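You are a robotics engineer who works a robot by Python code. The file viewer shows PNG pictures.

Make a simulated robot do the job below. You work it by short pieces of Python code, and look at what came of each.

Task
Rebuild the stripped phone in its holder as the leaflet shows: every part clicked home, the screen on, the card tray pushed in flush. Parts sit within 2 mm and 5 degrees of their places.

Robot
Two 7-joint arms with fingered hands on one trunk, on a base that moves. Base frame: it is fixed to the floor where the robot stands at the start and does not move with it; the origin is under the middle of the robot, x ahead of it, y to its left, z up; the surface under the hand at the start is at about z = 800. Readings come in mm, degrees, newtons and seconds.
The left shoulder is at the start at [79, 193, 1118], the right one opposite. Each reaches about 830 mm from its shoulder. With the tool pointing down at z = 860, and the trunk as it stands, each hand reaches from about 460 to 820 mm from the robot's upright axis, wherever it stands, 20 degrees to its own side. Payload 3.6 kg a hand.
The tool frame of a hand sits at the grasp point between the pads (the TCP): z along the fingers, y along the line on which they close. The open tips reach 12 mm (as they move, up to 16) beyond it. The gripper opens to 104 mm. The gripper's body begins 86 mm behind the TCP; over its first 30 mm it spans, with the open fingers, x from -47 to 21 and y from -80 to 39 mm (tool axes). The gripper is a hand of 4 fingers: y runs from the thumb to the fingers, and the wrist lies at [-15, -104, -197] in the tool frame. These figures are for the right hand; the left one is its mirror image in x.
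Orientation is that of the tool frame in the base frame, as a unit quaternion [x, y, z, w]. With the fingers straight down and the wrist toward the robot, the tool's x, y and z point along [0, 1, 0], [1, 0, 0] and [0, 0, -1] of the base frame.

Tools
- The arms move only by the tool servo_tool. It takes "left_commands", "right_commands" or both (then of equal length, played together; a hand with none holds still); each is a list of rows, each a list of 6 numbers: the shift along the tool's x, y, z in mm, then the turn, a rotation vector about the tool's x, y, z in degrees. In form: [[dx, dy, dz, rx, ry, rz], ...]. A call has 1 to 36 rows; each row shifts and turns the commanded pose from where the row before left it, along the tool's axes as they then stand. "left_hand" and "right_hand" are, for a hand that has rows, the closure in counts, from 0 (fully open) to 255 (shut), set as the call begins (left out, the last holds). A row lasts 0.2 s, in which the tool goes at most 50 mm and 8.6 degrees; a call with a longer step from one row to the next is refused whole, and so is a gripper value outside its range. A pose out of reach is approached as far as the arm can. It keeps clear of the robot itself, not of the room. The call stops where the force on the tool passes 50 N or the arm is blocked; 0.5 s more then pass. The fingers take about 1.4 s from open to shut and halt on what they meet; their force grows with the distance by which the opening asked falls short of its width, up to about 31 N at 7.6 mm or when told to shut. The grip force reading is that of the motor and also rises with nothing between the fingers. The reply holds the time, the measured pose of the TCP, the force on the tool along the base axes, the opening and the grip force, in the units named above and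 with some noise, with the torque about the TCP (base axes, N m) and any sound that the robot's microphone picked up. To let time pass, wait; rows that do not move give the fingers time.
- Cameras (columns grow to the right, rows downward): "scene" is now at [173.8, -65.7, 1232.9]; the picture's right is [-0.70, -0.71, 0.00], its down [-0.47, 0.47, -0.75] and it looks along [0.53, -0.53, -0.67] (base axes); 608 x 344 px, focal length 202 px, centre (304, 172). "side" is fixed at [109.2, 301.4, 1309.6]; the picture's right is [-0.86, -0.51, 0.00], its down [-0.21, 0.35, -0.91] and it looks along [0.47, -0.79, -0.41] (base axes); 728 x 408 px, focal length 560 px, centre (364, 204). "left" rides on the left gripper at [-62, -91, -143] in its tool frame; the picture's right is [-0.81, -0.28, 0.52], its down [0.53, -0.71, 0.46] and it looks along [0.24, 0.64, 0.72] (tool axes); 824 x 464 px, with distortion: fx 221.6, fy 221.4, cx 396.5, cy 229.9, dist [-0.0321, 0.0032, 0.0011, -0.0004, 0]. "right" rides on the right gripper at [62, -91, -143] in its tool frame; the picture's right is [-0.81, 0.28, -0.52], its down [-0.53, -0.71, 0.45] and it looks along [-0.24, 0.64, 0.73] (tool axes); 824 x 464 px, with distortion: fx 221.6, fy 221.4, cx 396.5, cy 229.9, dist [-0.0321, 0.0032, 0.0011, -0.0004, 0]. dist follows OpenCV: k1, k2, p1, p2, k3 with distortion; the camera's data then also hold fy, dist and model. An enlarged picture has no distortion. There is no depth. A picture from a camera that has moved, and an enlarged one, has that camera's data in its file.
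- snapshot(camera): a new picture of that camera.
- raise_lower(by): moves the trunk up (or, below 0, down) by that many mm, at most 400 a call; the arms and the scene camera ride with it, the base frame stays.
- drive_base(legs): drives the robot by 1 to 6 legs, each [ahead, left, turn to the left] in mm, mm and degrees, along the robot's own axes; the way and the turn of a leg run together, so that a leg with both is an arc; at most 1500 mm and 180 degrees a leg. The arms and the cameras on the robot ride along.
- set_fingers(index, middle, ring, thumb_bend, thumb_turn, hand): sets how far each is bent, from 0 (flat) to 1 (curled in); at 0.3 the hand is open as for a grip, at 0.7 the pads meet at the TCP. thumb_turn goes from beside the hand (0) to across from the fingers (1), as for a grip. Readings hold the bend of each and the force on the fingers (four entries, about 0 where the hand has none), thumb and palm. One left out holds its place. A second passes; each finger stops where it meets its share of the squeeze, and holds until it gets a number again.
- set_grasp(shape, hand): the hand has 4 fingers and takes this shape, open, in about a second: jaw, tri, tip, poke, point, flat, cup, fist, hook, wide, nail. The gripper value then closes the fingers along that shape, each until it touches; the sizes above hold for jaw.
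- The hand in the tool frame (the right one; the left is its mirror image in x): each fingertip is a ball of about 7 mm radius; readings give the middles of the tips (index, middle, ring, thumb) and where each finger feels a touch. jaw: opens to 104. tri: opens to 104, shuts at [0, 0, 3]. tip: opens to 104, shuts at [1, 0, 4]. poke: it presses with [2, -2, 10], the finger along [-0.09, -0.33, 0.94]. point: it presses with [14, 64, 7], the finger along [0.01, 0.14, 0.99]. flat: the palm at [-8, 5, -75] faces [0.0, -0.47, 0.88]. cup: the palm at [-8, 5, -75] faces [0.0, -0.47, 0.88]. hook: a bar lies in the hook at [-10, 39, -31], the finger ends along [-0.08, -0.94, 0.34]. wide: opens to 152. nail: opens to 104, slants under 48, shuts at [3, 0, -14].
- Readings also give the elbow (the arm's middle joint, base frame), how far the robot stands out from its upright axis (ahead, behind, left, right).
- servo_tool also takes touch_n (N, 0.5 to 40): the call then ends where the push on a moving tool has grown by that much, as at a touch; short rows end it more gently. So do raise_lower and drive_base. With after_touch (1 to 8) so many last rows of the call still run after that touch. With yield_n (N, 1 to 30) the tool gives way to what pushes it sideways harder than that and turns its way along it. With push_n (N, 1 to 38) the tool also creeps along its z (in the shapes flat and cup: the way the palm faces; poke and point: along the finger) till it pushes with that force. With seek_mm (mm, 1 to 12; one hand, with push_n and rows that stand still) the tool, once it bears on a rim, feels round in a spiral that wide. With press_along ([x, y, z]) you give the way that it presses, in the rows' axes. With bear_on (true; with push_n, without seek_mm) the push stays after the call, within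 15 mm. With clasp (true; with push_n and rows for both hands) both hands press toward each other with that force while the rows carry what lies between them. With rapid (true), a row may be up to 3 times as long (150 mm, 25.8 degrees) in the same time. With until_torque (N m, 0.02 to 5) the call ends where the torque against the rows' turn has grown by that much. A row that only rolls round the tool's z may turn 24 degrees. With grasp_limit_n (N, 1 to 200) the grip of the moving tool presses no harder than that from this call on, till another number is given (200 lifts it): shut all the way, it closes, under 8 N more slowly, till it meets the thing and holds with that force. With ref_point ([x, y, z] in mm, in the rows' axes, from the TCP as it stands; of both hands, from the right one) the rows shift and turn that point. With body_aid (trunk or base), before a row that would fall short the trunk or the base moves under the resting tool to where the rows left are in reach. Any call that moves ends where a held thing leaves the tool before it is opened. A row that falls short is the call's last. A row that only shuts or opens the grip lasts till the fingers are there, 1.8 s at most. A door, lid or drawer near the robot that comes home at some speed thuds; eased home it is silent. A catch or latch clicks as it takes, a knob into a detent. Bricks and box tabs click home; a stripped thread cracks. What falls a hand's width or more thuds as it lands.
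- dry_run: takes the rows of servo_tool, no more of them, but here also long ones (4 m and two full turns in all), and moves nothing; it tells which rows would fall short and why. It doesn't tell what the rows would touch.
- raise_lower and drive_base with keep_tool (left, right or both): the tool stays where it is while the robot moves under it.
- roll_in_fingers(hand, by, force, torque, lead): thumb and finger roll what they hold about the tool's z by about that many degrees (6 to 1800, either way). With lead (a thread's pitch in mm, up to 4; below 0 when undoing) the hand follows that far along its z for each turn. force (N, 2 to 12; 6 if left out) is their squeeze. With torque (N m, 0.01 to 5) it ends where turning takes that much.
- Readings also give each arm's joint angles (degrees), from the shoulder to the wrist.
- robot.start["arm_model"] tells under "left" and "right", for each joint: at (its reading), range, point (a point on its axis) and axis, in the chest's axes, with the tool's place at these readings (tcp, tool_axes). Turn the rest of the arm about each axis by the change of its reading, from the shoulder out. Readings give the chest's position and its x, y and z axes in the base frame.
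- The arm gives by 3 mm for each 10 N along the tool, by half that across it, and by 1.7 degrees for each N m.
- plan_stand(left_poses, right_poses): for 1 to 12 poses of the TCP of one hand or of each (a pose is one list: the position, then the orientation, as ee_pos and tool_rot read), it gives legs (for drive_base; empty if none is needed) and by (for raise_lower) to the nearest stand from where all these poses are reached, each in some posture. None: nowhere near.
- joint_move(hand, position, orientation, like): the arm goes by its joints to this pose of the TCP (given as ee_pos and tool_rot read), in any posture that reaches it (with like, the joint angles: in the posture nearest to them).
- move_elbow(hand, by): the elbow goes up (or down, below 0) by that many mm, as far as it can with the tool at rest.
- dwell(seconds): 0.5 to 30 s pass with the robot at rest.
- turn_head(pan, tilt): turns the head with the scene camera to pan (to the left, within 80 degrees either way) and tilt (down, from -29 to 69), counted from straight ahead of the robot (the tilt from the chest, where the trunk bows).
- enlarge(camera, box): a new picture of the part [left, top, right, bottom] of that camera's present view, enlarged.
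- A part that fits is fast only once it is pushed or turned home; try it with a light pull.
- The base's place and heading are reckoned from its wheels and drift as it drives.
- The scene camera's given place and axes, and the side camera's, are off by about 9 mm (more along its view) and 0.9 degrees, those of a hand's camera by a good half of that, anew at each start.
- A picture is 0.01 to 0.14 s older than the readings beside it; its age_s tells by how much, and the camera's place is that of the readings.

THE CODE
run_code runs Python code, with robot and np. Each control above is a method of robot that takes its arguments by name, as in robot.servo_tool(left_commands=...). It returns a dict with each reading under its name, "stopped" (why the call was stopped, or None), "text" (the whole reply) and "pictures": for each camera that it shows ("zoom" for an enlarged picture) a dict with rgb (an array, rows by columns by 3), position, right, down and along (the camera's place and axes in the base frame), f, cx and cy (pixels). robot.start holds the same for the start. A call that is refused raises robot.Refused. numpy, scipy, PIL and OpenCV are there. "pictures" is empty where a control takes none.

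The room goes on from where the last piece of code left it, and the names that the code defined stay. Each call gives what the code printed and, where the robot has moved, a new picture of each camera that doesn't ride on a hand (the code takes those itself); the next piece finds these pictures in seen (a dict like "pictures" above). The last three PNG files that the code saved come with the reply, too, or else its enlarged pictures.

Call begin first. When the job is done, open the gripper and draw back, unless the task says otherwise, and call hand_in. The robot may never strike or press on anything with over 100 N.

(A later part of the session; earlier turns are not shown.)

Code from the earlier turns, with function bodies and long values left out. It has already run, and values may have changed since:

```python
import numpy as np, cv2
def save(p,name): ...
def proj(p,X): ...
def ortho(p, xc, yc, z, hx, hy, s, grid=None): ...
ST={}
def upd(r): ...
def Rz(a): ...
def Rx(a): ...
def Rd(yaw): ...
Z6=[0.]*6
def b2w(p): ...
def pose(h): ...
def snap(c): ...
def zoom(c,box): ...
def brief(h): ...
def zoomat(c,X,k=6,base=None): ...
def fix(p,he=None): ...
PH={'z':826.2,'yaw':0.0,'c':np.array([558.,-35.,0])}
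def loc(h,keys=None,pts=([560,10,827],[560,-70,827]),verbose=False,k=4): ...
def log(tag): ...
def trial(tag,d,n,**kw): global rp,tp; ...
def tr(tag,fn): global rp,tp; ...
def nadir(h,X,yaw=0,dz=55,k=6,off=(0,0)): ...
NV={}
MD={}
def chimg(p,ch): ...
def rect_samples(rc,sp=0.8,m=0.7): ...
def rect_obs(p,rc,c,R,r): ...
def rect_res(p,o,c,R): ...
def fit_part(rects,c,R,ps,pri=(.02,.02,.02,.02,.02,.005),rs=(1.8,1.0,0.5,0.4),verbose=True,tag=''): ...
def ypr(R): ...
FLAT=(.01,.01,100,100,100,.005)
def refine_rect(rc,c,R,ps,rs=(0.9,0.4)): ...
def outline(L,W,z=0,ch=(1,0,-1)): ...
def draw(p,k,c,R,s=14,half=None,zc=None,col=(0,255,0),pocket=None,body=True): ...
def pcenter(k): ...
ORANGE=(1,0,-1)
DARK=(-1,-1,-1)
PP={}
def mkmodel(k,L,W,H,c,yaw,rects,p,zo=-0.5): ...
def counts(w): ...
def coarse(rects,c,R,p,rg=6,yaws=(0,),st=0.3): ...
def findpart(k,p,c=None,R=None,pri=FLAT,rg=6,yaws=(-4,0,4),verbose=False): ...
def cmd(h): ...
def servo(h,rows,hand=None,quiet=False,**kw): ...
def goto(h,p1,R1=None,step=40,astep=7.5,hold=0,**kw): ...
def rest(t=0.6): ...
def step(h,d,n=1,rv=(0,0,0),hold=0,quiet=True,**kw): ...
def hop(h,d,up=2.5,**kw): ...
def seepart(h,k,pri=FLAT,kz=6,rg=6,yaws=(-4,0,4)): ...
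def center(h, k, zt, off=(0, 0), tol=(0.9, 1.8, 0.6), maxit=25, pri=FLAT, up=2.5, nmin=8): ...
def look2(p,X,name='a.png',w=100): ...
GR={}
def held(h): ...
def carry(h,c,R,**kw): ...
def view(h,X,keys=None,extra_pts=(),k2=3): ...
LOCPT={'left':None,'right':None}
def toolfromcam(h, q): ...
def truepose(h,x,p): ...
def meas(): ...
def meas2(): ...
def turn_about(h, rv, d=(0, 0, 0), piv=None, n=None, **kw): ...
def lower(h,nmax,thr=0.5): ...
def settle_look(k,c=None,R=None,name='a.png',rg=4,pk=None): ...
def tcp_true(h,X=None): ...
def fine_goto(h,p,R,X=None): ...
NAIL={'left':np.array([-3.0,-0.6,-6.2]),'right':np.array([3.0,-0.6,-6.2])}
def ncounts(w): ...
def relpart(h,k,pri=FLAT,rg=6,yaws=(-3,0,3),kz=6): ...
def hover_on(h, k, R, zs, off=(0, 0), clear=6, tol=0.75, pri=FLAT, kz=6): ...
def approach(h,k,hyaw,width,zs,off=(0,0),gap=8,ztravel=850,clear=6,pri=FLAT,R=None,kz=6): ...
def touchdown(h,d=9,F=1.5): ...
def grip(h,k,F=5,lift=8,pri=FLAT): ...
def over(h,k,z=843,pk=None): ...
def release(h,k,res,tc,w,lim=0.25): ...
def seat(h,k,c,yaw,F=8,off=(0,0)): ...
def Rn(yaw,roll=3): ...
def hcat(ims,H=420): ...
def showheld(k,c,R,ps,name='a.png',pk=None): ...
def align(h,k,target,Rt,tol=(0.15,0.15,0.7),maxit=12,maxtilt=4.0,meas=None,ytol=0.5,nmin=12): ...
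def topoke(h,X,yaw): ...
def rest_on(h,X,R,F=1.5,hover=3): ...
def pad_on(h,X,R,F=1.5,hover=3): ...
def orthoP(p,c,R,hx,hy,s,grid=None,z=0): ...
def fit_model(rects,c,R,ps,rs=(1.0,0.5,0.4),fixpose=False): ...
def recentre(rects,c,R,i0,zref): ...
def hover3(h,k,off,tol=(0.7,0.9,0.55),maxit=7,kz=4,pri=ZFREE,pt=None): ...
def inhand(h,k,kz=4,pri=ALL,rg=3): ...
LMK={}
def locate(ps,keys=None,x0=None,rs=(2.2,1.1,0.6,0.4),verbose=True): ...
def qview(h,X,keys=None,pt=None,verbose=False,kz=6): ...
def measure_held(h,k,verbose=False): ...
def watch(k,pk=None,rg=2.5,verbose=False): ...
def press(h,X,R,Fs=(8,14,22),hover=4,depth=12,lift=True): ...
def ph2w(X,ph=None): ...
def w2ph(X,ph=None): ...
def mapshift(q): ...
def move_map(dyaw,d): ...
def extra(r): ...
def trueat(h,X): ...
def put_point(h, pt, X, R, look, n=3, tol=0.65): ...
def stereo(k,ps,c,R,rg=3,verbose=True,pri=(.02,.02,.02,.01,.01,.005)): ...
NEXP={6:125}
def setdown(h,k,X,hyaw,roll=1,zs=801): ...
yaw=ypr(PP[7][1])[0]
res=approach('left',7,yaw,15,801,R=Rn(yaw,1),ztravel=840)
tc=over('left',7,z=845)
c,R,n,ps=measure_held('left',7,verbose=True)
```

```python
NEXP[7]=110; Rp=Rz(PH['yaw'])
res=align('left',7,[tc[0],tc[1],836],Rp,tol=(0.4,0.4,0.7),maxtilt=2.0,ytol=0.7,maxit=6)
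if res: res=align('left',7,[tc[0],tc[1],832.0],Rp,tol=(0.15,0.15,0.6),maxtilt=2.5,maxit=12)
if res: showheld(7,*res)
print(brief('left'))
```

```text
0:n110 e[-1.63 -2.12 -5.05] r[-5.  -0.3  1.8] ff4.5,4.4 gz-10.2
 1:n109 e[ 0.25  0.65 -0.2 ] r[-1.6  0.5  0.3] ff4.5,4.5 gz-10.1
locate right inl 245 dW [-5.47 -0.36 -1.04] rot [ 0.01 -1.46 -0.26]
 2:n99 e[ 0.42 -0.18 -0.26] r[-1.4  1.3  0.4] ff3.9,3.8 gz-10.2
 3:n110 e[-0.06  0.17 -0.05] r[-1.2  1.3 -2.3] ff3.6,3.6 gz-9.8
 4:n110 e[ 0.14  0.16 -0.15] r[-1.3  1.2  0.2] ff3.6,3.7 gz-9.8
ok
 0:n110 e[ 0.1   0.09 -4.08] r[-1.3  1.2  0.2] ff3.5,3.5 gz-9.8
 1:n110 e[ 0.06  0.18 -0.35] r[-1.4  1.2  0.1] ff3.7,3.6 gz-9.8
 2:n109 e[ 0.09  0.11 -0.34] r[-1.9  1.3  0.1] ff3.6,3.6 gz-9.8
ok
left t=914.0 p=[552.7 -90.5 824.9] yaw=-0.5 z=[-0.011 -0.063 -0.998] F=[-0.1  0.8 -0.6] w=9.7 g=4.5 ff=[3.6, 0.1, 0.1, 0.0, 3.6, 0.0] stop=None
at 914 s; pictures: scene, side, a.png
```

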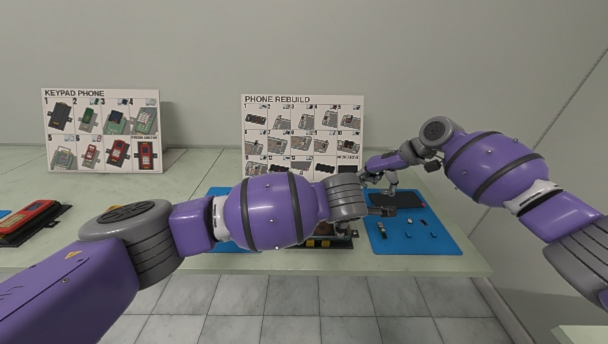

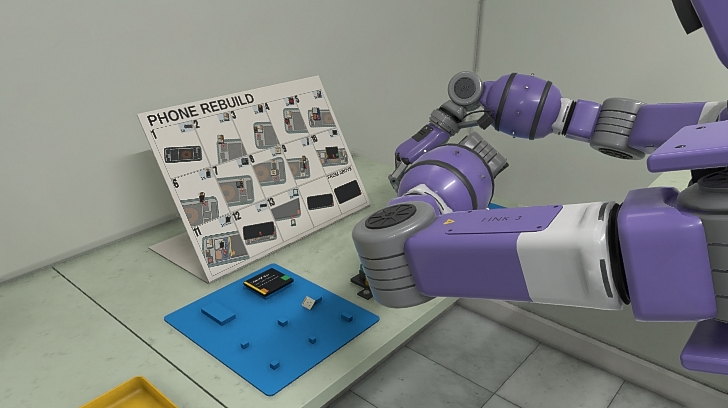

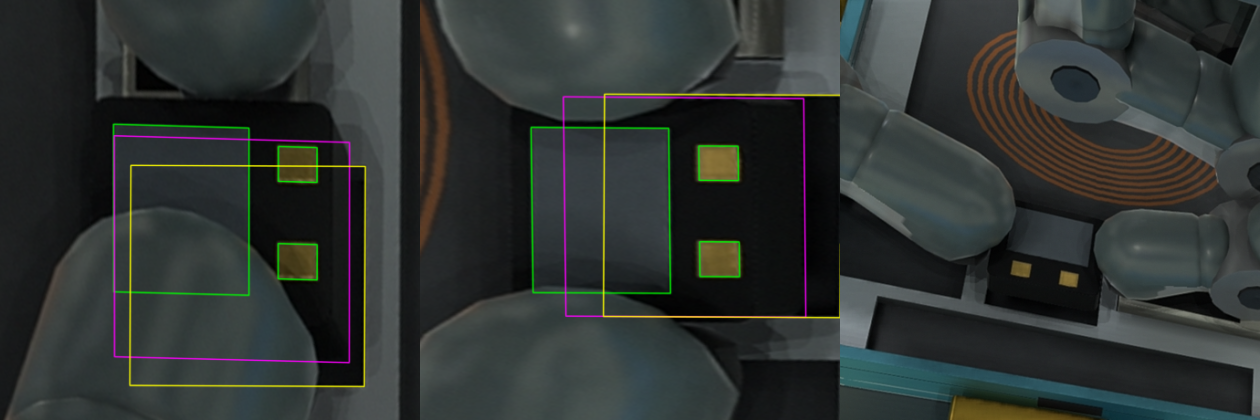

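```python
res=align('left',7,[tc[0],tc[1],831.3],Rp,tol=(0.17,0.17,0.5),maxtilt=2.5,maxit=6)
if res: out=release('left',7,res,tc,7)
```

```text
0:n109 e[ 0.09  0.12 -1.07] r[-1.9  1.2  0.2] ff3.7,3.5 gz-9.8
 1:n109 e[ 0.07 -0.96 -0.01] r[-1.9  1.3  0.1] ff3.7,3.6 gz-9.8
 2:n110 e[ 0.09  0.13 -0.02] r[-1.9  1.3  0.2] ff3.5,3.6 gz-9.8
ok
left t=917.9 p=[553.  -89.8 824.3] yaw=-0.5 z=[-0.011 -0.063 -0.998] F=[ 0.5 -0.8  0.3] w=16.5 g=0.0 ff=[0.0, 0.0, 0.0, 0.1, 0.0, 0.0] stop=None
part7 c [552.38 -90.41 829.69] ypr [-0.22 -0.22  0.09] inl 116
bottom centre - pocket [-0.05  0.2  -1.77] ypr [ 0.1 -0.2  0.1]
at 918 s; pictures: scene, side, a.png
```

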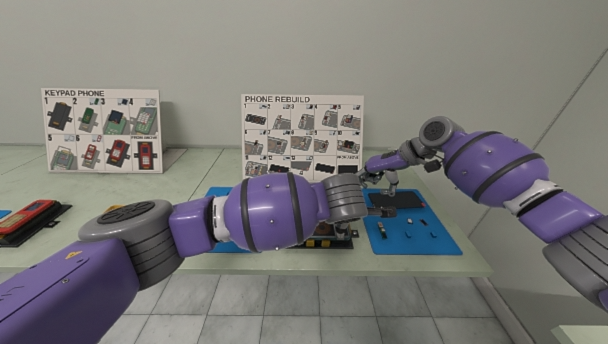

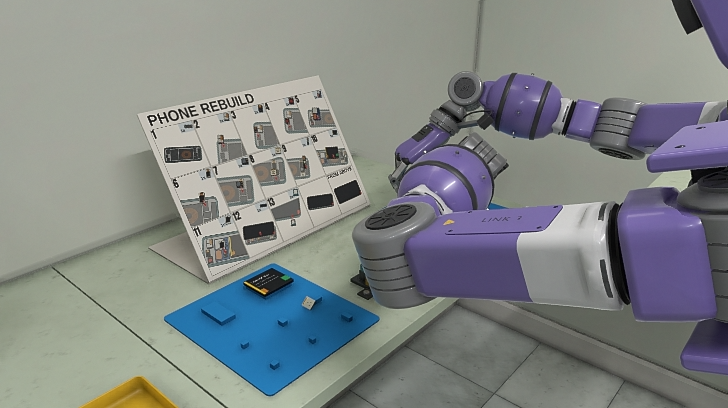

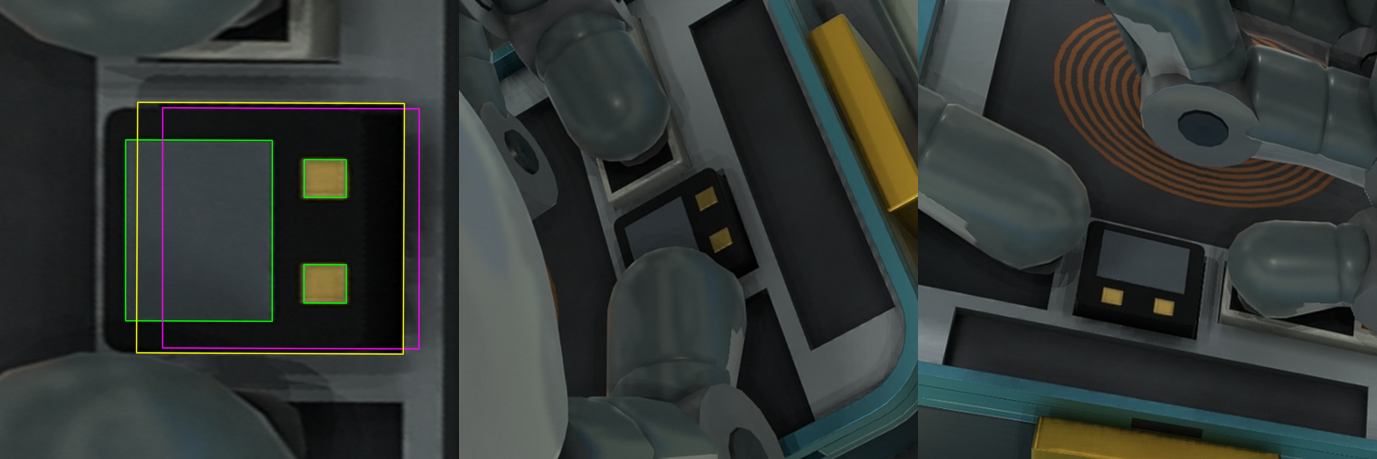

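```python
PP[7]=(out[0],out[1]); FREE=[10,8,9]; LMK[7]=PP[7]
X=PP[7][0].copy()
topoke('left',X,0)
press('left',X,Rd(0)@Rx(-10))
c,R,ps=watch(7)
if abs(c[2]-829.7)<1: LMK[7]=PP[7]
print(c); showheld(7,c,R,ps)
```

```text
left t=928.5 p=[549.3 -87.8 840.2] yaw=-0.3 z=[ 0.175  0.002 -0.985] F=[-0.9  1.1  1.9] w=0.2 g=0.0 ff=[1.9, 0.1, 0.0, 0.1, 0.0, 0.0] stop=stopped in row 16 (left hand): the force on the tool changed by as much as  heard: snap | 
SNAP
  n 133 off [ 0.    0.07 -1.69] ypr [ 0.  -0.2 -0.1] ff 0.1 0.0
[552.435 -90.521 829.776]
at 930 s; pictures: scene, side, a.png
```

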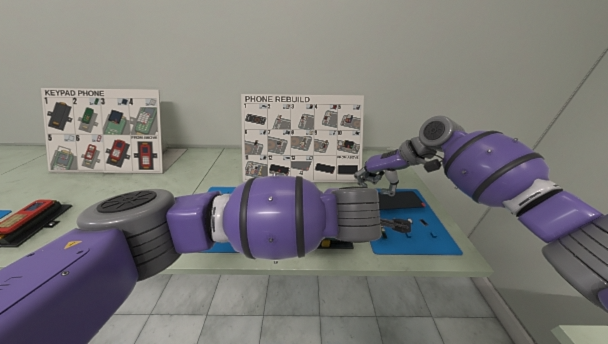

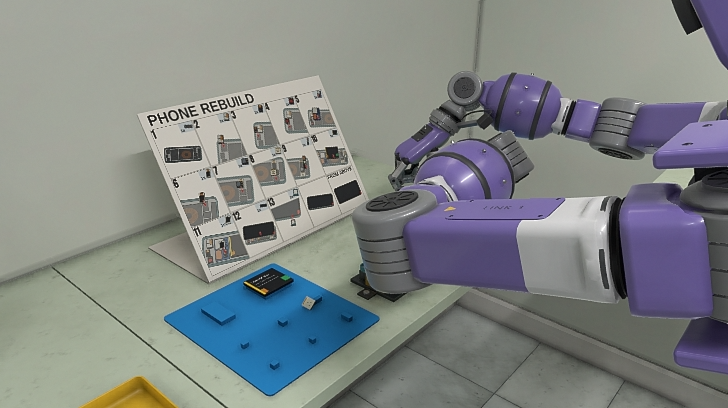

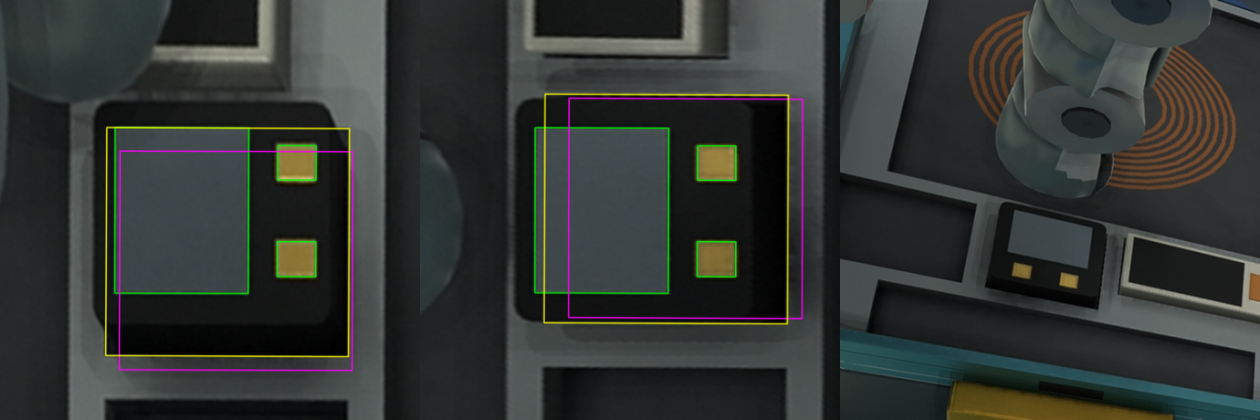

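```python
goto('left',[555,-60,900],Rd(0),quiet=True)
goto('left',[600,140,900],Rd(0),quiet=True)
upd(robot.set_grasp(shape='nail',hand='left')); servo('left',[Z6]*3,hand=170,quiet=True)
goto('right',[655,-200,920],Rd(60),quiet=True)
goto('right',[690,-60,940],Rd(0)@Rx(30),quiet=True); rest()
print(brief('right'))
a=snap('right'); save(a,'a.png')
```

```text
right t=938.8 p=[683.  -85.1 936.3] yaw=10.9 z=[-0.424 -0.035 -0.905] F=[-0.5  0.1  0.8] w=35.1 g=0.1 ff=[0.0, 0.1, 0.1, 0.0, 0.0, 0.1] stop=None right hand out of reach, approached as far as the arm can: row 8 (row 8: the arm is stretched; short by 9.0 mm and 4.0 degrees)
right t=939.4 p=[683.  -85.1 936.1] yaw=10.9 z=[-0.424 -0.035 -0.905] F=[ 0.2  0.2 -0.6] w=35.1 g=0.0 ff=[0.1, 0.0, 0.1, 0.1, 0.1, 0.0] stop=None
at 939 s; pictures: scene, side, a.png
```

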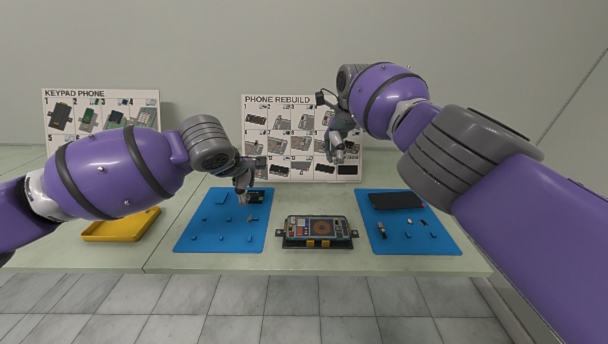

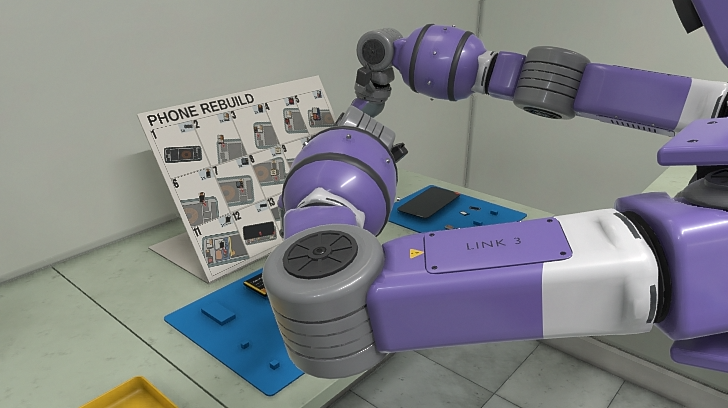

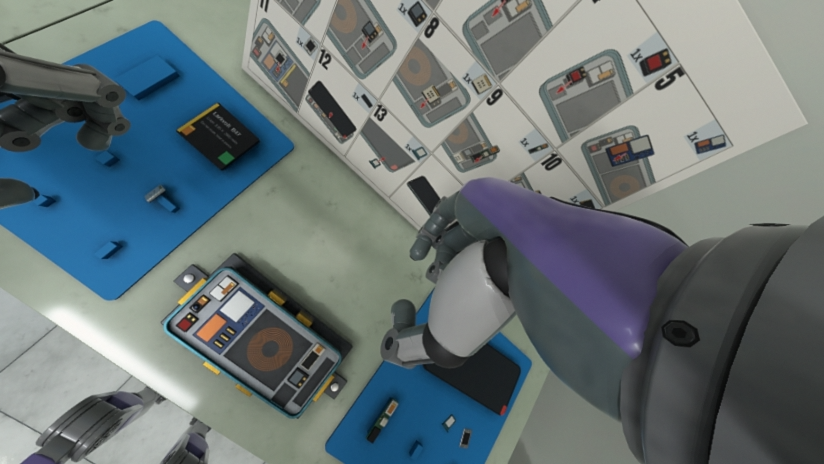

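```python
goto('right',[680,-110,870],Rd(15)@Rx(-25),quiet=True); rest(); print(brief('right'))
a=snap('right'); save(a,'a.png')
```

```text
right t=942.0 p=[ 679.4 -110.3  871.2] yaw=15.0 z=[ 0.412  0.109 -0.905] F=[-0.1  0.1 -0.2] w=35.1 g=0.1 ff=[0.1, 0.0, 0.0, 0.0, 0.1, 0.0] stop=None
at 942 s; pictures: scene, side, a.png
```

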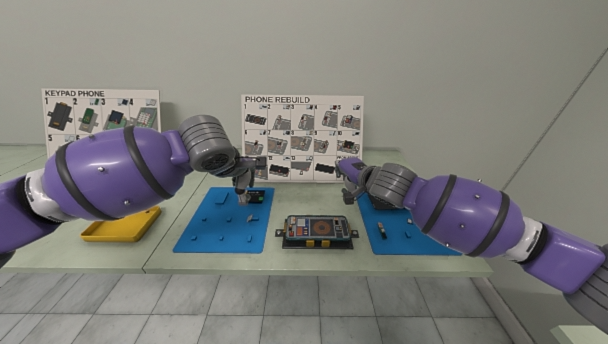

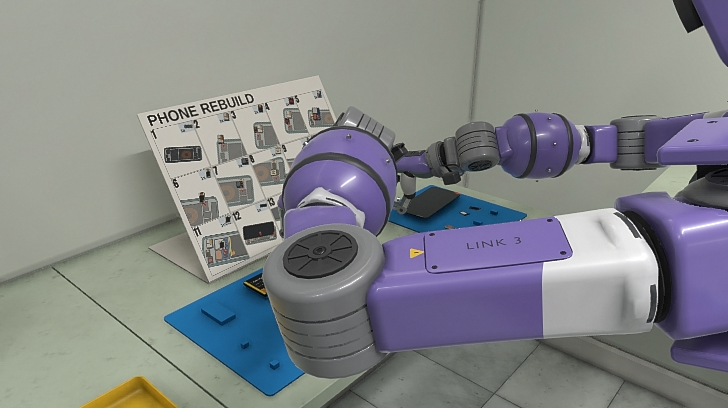

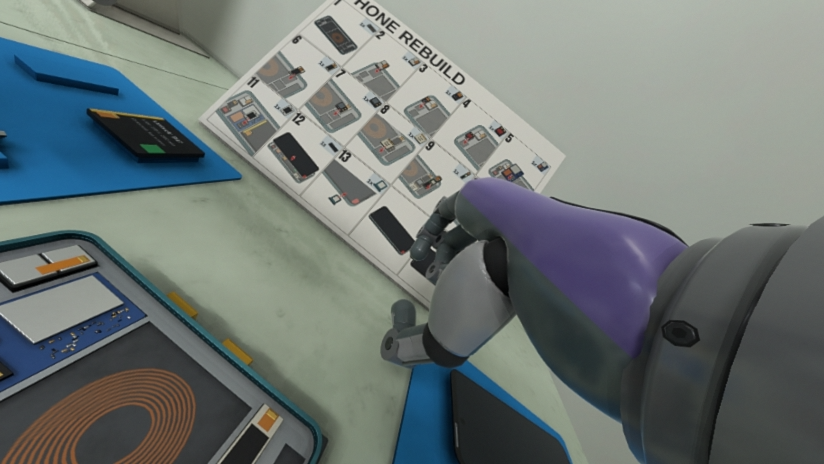

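```python
def upz(u,v,ang=38,k=6):
    w=824/k/2;h=464/k/2
    z=zoom('right',[u-w,v-h,u+w,v+h])['rgb']; H,W=z.shape[:2]
    M=cv2.getRotationMatrix2D((W/2,H/2),ang,1.25); M[:,2]+=[320-W/2,320-H/2]
    return cv2.warpAffine(z,M,(640,640),flags=cv2.INTER_CUBIC)
save(np.hstack([upz(388,138),upz(428,176)]),'a.png')
save(np.hstack([upz(250,118),upz(298,152)]),'b.png')
save(np.hstack([upz(350,188),upz(392,226)]),'c.png')
```

```text
at 942 s; pictures: a.png, b.png, c.png
```

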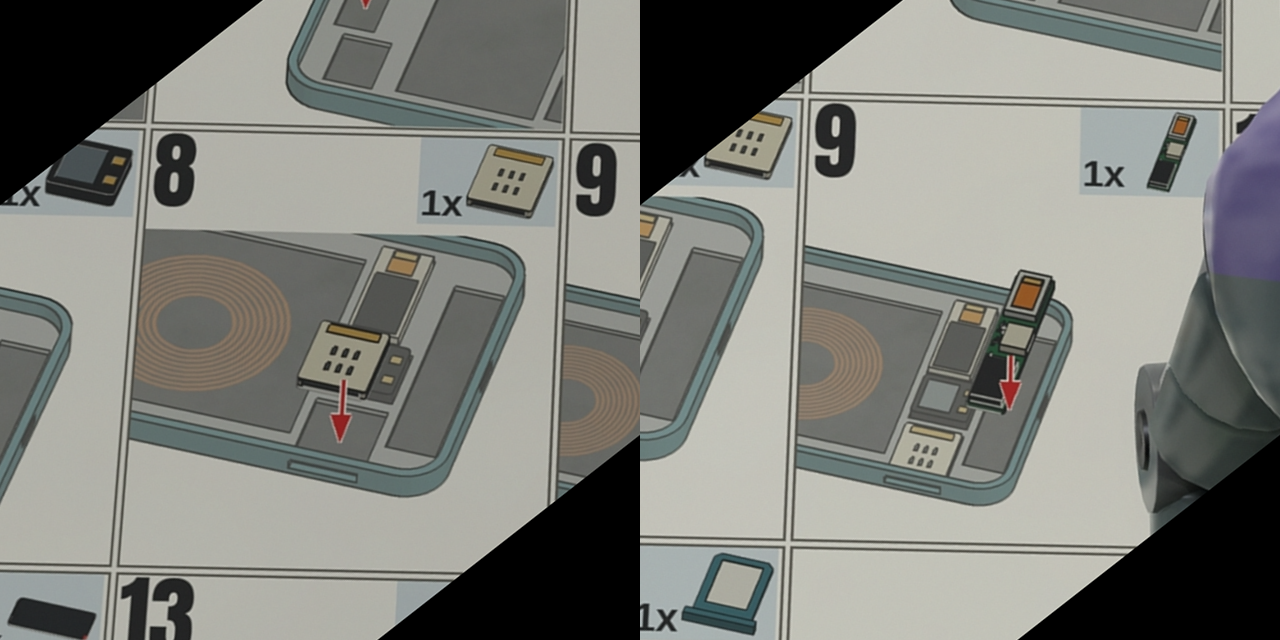

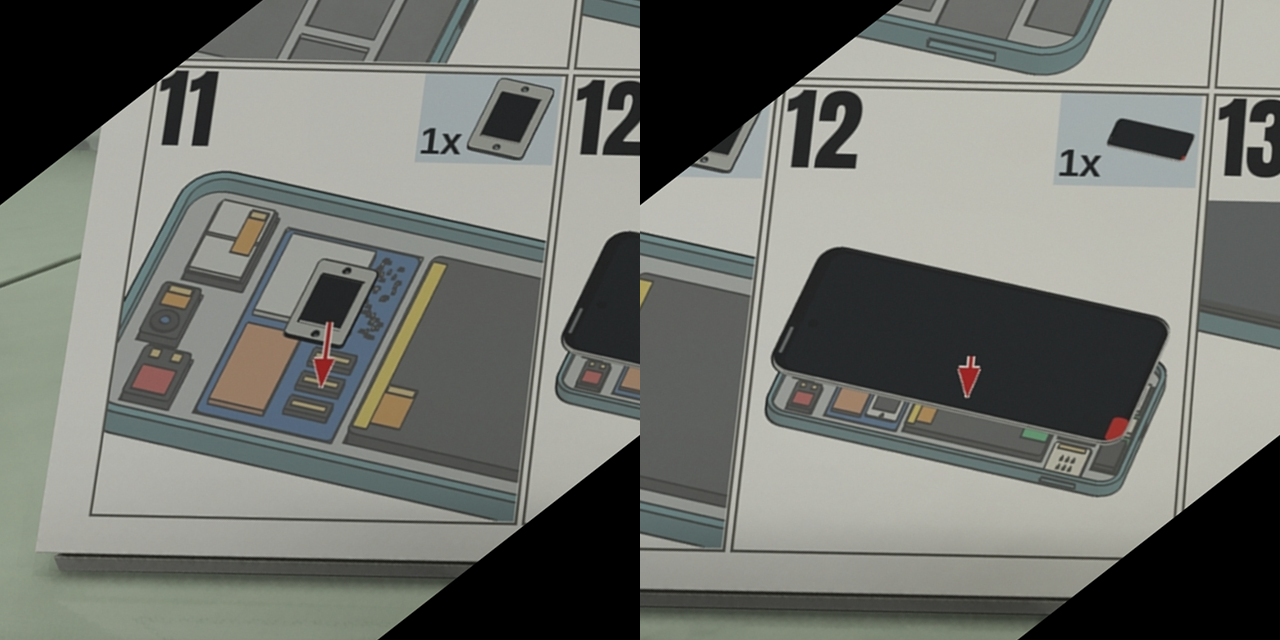

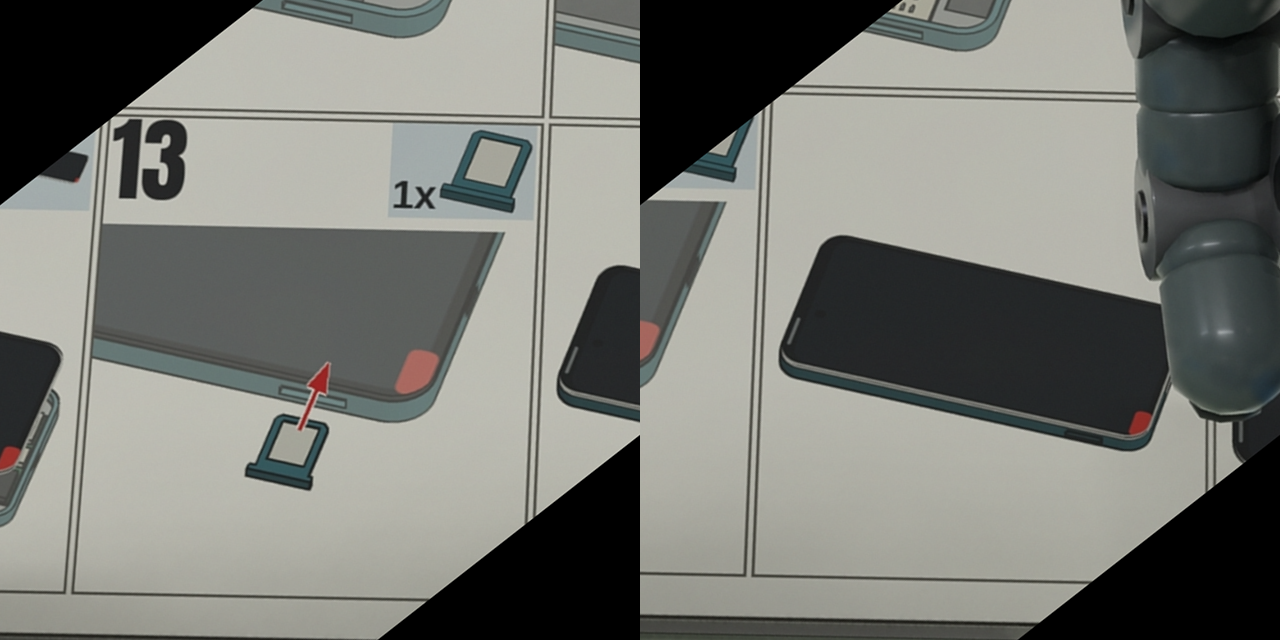

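```python
goto('right',[640,-200,910],Rd(0),quiet=True); goto('right',[560,-280,920],Rd(0),quiet=True)
X=np.array([603,151,811.])
p1=nadir('left',X,0,dz=45,off=(0,40)); print(brief('left'))
p2=nadir('left',X,0,dz=35,off=(-70,40)); print(brief('left'))
p3=nadir('left',X,0,dz=45,off=(-20,-30)); print(brief('left'))
V8=[p1,p2,p3]
def crop(p,X,w=150):
    u,v=proj(p,X).astype(int); H,W=p['rgb'].shape[:2]; u=int(np.clip(u,w,W-w)); v=int(np.clip(v,w,H-w)); return p['rgb'][v-w:v+w,u-w:u+w]
save(hcat([crop(p,X) for p in V8]),'a.png')
save(hcat([orthoP(p,X,Rx(-36),15,15,14,2) for p in V8]),'b.png')
```

```text
left t=946.3 p=[693.  253.9 856.7] yaw=0.1 z=[ 0.001  0.004 -1.   ] F=[0.7 0.8 0.3] w=35.3 g=0.2 ff=[0.0, 0.0, 0.0, 0.0, 0.1, 0.0] stop=None
left t=947.8 p=[623.3 252.9 844.3] yaw=-0.2 z=[ 0.001  0.002 -1.   ] F=[ 0.4 -0.  -0.5] w=35.3 g=0.0 ff=[0.0, 0.0, 0.0, 0.0, 0.0, 0.1] stop=None
left t=949.4 p=[676.2 183.2 855.3] yaw=-0.2 z=[ 0.001  0.002 -1.   ] F=[ 0.7 -0.4  0.4] w=35.3 g=0.1 ff=[0.0, 0.0, 0.0, 0.1, 0.0, 0.0] stop=None
at 949 s; pictures: scene, side, a.png, b.png
```

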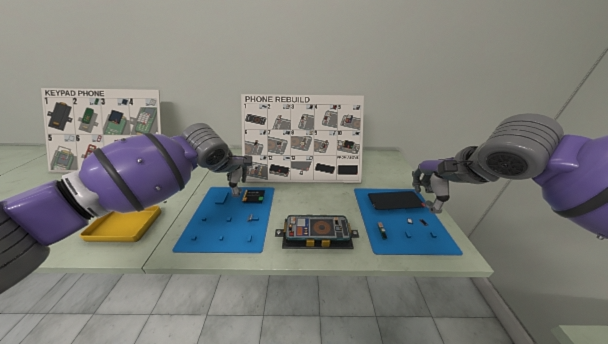

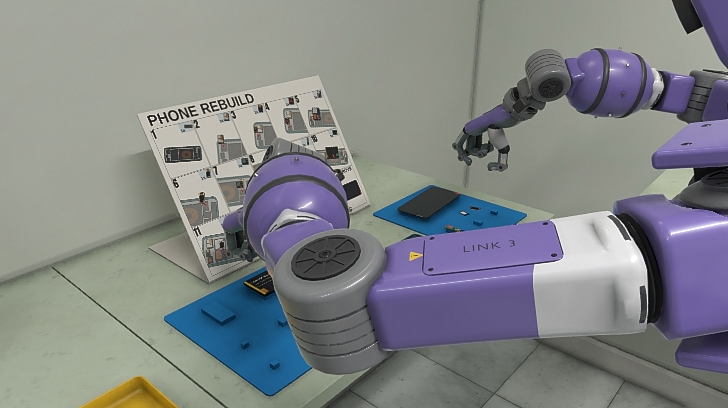

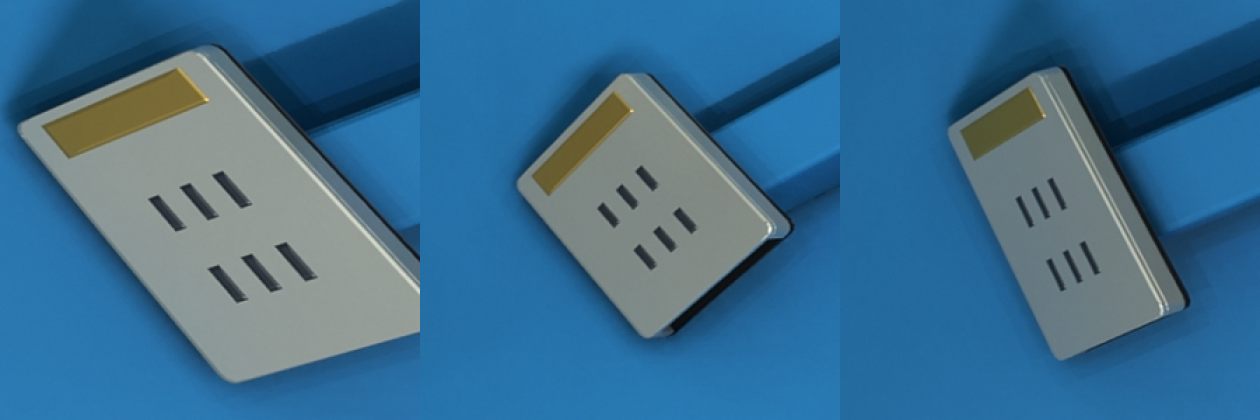

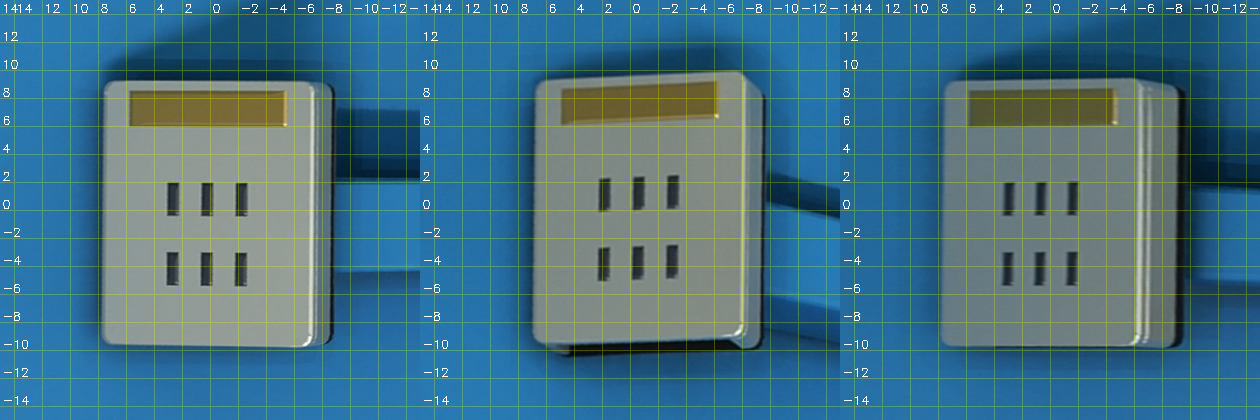

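```python
rects=[{'r':[-9.5,9.5,-8,8],'z':-0.2,'ch':ORANGE,'m':1.5,'thr':6,'e':(1,3)},{'r':[6.3,8.85,-5.9,5.9],'z':0,'ch':ORANGE}]
for x0 in(-0.15,-5.05):
    for yc in(-2.55,0,2.55): rects.append({'r':[x0,x0+2.35,yc-.45,yc+.45],'z':0,'ch':DARK,'m':0.3})
for p in [NV[8]]+V8:
    best=None
    for tl in(-36,-40,-44):
        c,R=coarse(rects,X,Rx(tl),p,3,(-2,0,2))
        o=fit_part(rects,c,R,[p],pri=(.02,.02,.05,.005,.005,.005),rs=(0.5,0.4,0.3),verbose=False)
        if best is None or o[2]>best[2]: best=o
    print(np.round(best[0],2),np.round(ypr(best[1]),1),best[2])
```

```text
[603.59 152.66 811.83] [  0.   -0.8 -40.2] 117
[602.69 151.35 811.8 ] [ -0.5  -0.2 -41.7] 122
[602.73 150.72 812.33] [ -0.8   0.5 -41.9] 102
[602.56 151.21 812.67] [ -0.5   0.2 -41.4] 121
at 949 s; pictures: none, as the robot has not moved
```

```python
tp,tR=pose('left'); print(ST['left_fingertips']); print([k for k in ST.keys()])
T=np.array(ST['left_fingertips'],float)
print(T if np.abs(T).max()<200 else (np.array([b2w(t) for t in T])-tp)@tR)
q=fix(zoomat('side',tp+[0,0,25],5)); q2=fix(zoomat('scene',tp+[0,0,25],6)); save(hcat([q['rgb'],q2['rgb']]),'a.png')
save(ortho(fix(snap('left')),620,170,805,110,130,4,20),'b.png')
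```

```text
[[-2.0, 24.4, -14.0], [8.4, -4.1, -46.6], [24.4, -6.6, -54.9], [-2.0, -25.9, -14.5]]
['stopped', 'time', 'left_ee_pos', 'left_tool_rot', 'left_wrist_force', 'left_wrist_torque', 'left_width', 'left_grasp_force', 'left_shape', 'left_bend', 'left_finger forces', 'left_fingertips', 'left_joint angles', 'left_elbow', 'right_ee_pos', 'right_tool_rot', 'right_wrist_force', 'right_wrist_torque', 'right_width', 'right_grasp_force', 'right_shape', 'right_bend', 'right_finger forces', 'right_fingertips', 'right_joint angles', 'right_elbow', 'trunk travel left (down, up)', 'robot x, y, heading', 'stands out', 'chest position', 'chest axes', 'head pan, tilt', "right joints allow a turn about the tool's z of", "left joints allow a turn about the tool's z of", 'left_mean force', 'right_mean force', 'left_touch', 'stopped in row 6 (left hand)', 'stopped in row 9 (left hand)', 'heard', 'stopped in row 20 (left hand)', 'stopped in row 15 (left hand)', 'stopped in row 13 (left hand)', 'stopped in row 18 (left hand)', 'stopped in row 19 (left hand)', 'stopped in row 14 (left hand)', 'stopped in row 17 (left hand)', 'stopped in row 16 (left hand)', 'stops so far', 'stopped in row 2 (left hand)', 'left hand out of reach, approached as far as the arm can', 'right hand out of reach, approached as far as the arm can']
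[[ -2.   24.4 -14. ]
 [  8.4  -4.1 -46.6]
 [ 24.4  -6.6 -54.9]
 [ -2.  -25.9 -14.5]]
at 949 s; pictures: a.png, b.png
```

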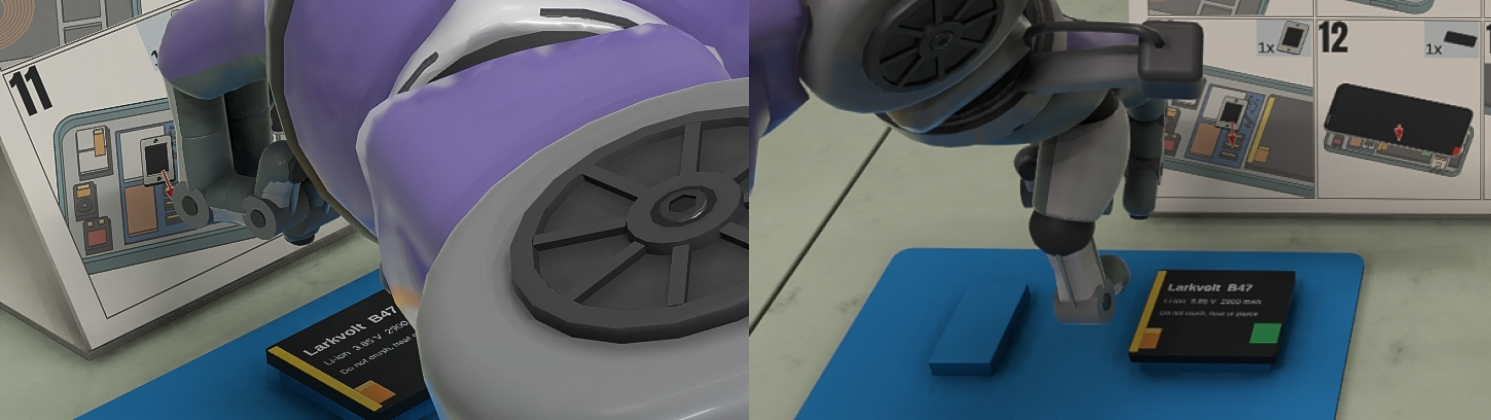

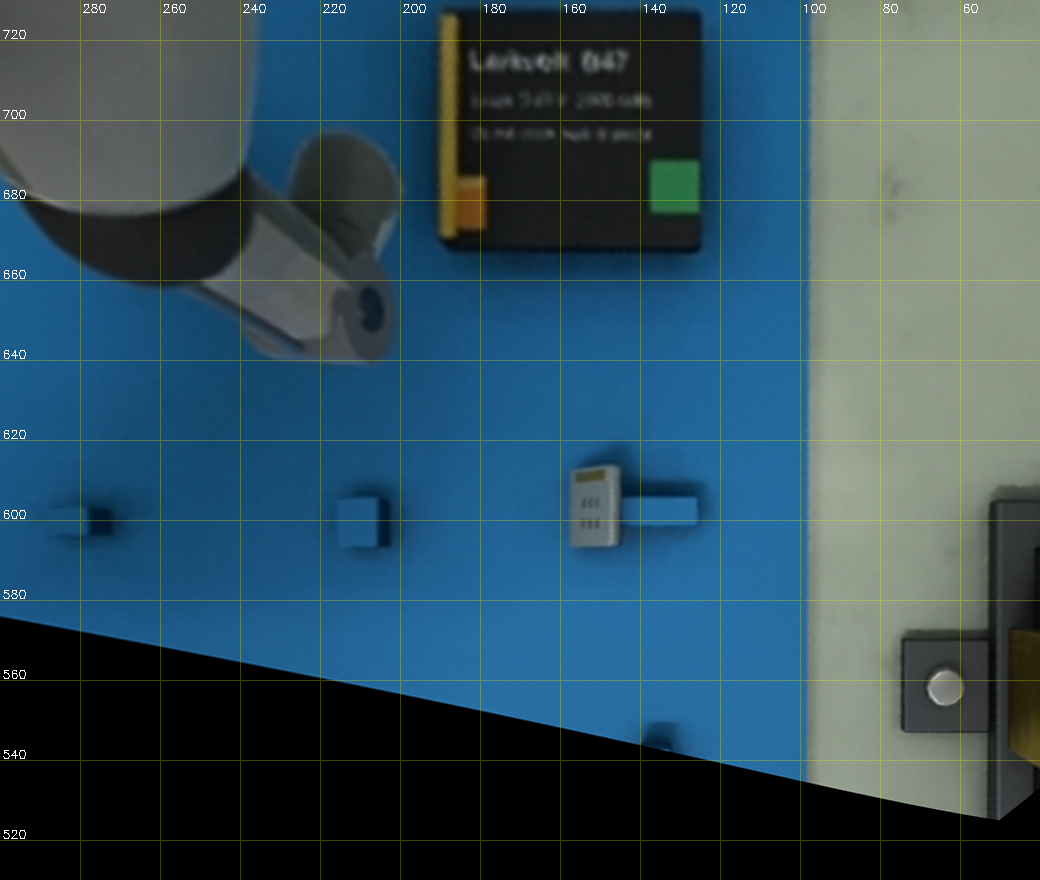

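```python
c,R=coarse(rects,X,Rx(-41.5),p1,3,(0,)); c,R,n=fit_part(rects,c,R,[p1],pri=(.02,.02,.05,.005,.005,.005),rs=(0.5,0.4,0.3))
MD[8]={'L':19,'W':16,'H':3.3,'rects':rects}; PP[8]=(c,R)
save(hcat([orthoP(p,*fit_part(rects,*coarse(rects,X,Rx(-41.5),p,3,(0,)),[p],pri=(.02,.02,.05,.005,.005,.005),rs=(0.5,0.4,0.3),verbose=False)[:2],13,13,18,1) for p in [NV[8],p1,p2]],468),'b.png')
Rt8=Rx(-28)@Rn(-0.5,1)
T=c+R@[0,0,12]-Rt8@NAIL['left']
goto('left',[T[0],T[1]+10,860],Rt8,quiet=True,hand=ncounts(19-5.3+8))
goto('left',T,Rt8,quiet=True,step=10,touch_n=3)
res=hover3('left',8,[0,0,5])
look2(res[2],res[0]); print(brief('left'))
```

```text
fit c [602.69 151.35 811.8 ] ypr [ -0.48  -0.18 -41.66] n [122] inl 122 med 0.033
 0:n89 e[ 0.17 -0.28 -6.42] cz811.7 ff0.0,0.1; 1:n78 e[ 1.08  1.28 -1.53] cz810.2 ff0.1,0.0; 2:n77 e[ 1.48  0.98 -1.15] cz809.7 ff0.0,0.0; 3:n75 e[-0.24  0.51 -0.95] cz808.6 ff0.1,0.1; 4:n72 e[-0.25  0.57  0.52] cz808.2 ff0.0,0.1; ok
left t=958.2 p=[604.4 154.3 805.6] yaw=-0.2 z=[ 0.014 -0.473 -0.881] F=[-0.2  0.5  0.8] w=21.6 g=0.0 ff=[0.0, 0.1, 0.0, 0.1, 0.1, 0.0] stop=None
at 958 s; pictures: scene, side, b.png, a.png
```

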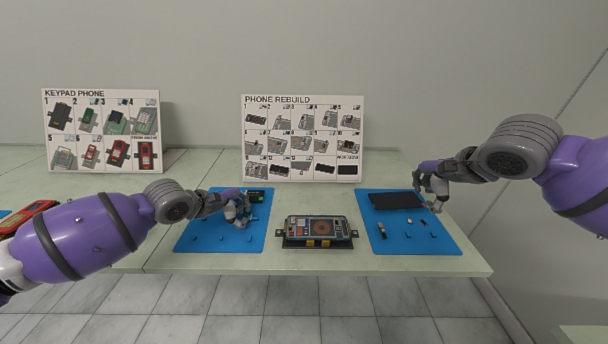

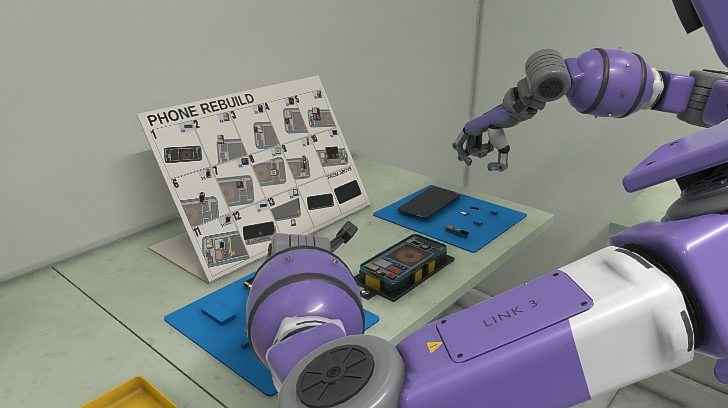

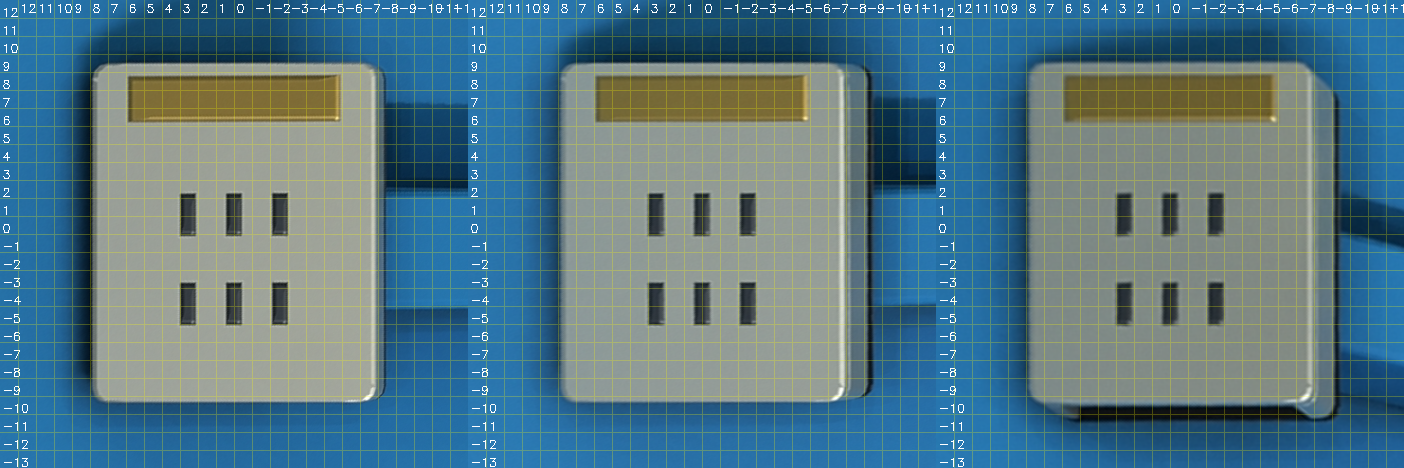

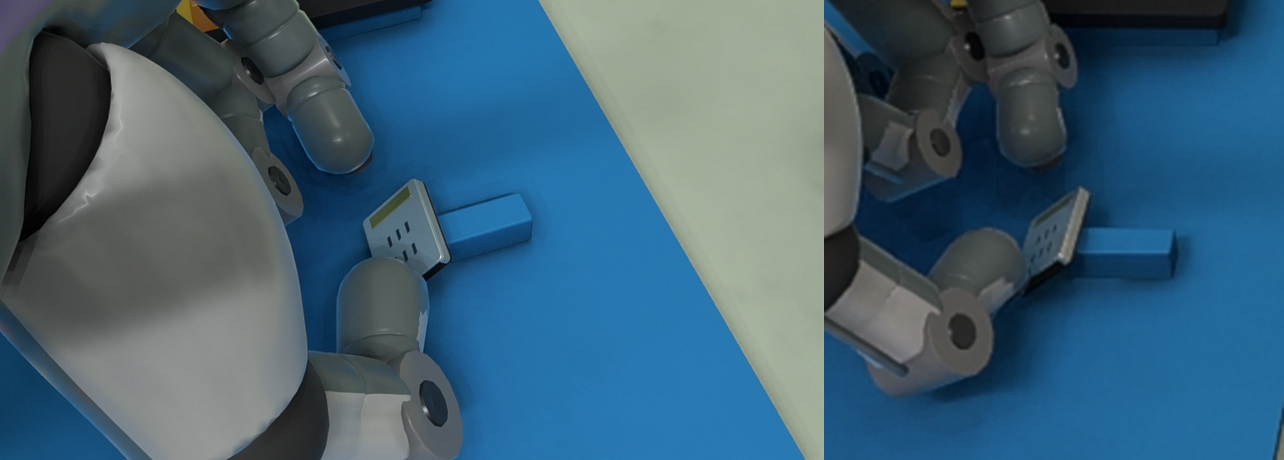

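```python
PP[8]=(np.array([602.7,151.0,811.3]),PP[8][1])
MD[8]['rects'][0]['r']=[-9.4,9.45,-7.85,7.85]
for it in range(4):
    c2,R2,n,tp,tR,p=relpart('left',8,FLAT,yaws=(0,))
    e=c2+R2@np.array([0,-0.3,-3.2])-(tp+tR@NAIL['left']); print(n,c2,np.round(e,1),brief('left'))
    if np.abs(e).max()<0.7: break
    r=step('left',e,max(2,int(np.abs(e).max()*2)),touch_n=1.5)
    if r['stopped']: break
look2(p,c2)
```

```text
75 [603.705 152.7   809.908] [-1.3 -4.8 -4.2] left t=958.7 p=[604.5 154.3 805.6] yaw=-0.2 z=[ 0.014 -0.473 -0.881] F=[-0.  -0.5 -0.2] w=21.6 g=0.1 ff=[0.0, 0.1, 0.0, 0.1, 0.1, 0.0] stop=None
78 [602.551 152.525 809.903] [ 1.2 -0.8  1.4] left t=961.3 p=[602.8 150.7 799.4] yaw=-0.2 z=[ 0.014 -0.473 -0.881] F=[-0.4  0.2  0.4] w=21.6 g=0.0 ff=[0.1, 0.1, 0.0, 0.0, 0.1, 0.0] stop=None
75 [604.084 151.827 810.506] [-0.5  0.3 -0.5] left t=962.6 p=[604.2 148.7 801.7] yaw=-0.2 z=[ 0.014 -0.473 -0.881] F=[-0.6 -0.1 -1.1] w=21.6 g=0.1 ff=[0.1, 0.0, 0.1, 0.0, 0.1, 0.0] stop=None
at 963 s; pictures: scene, side, a.png
```

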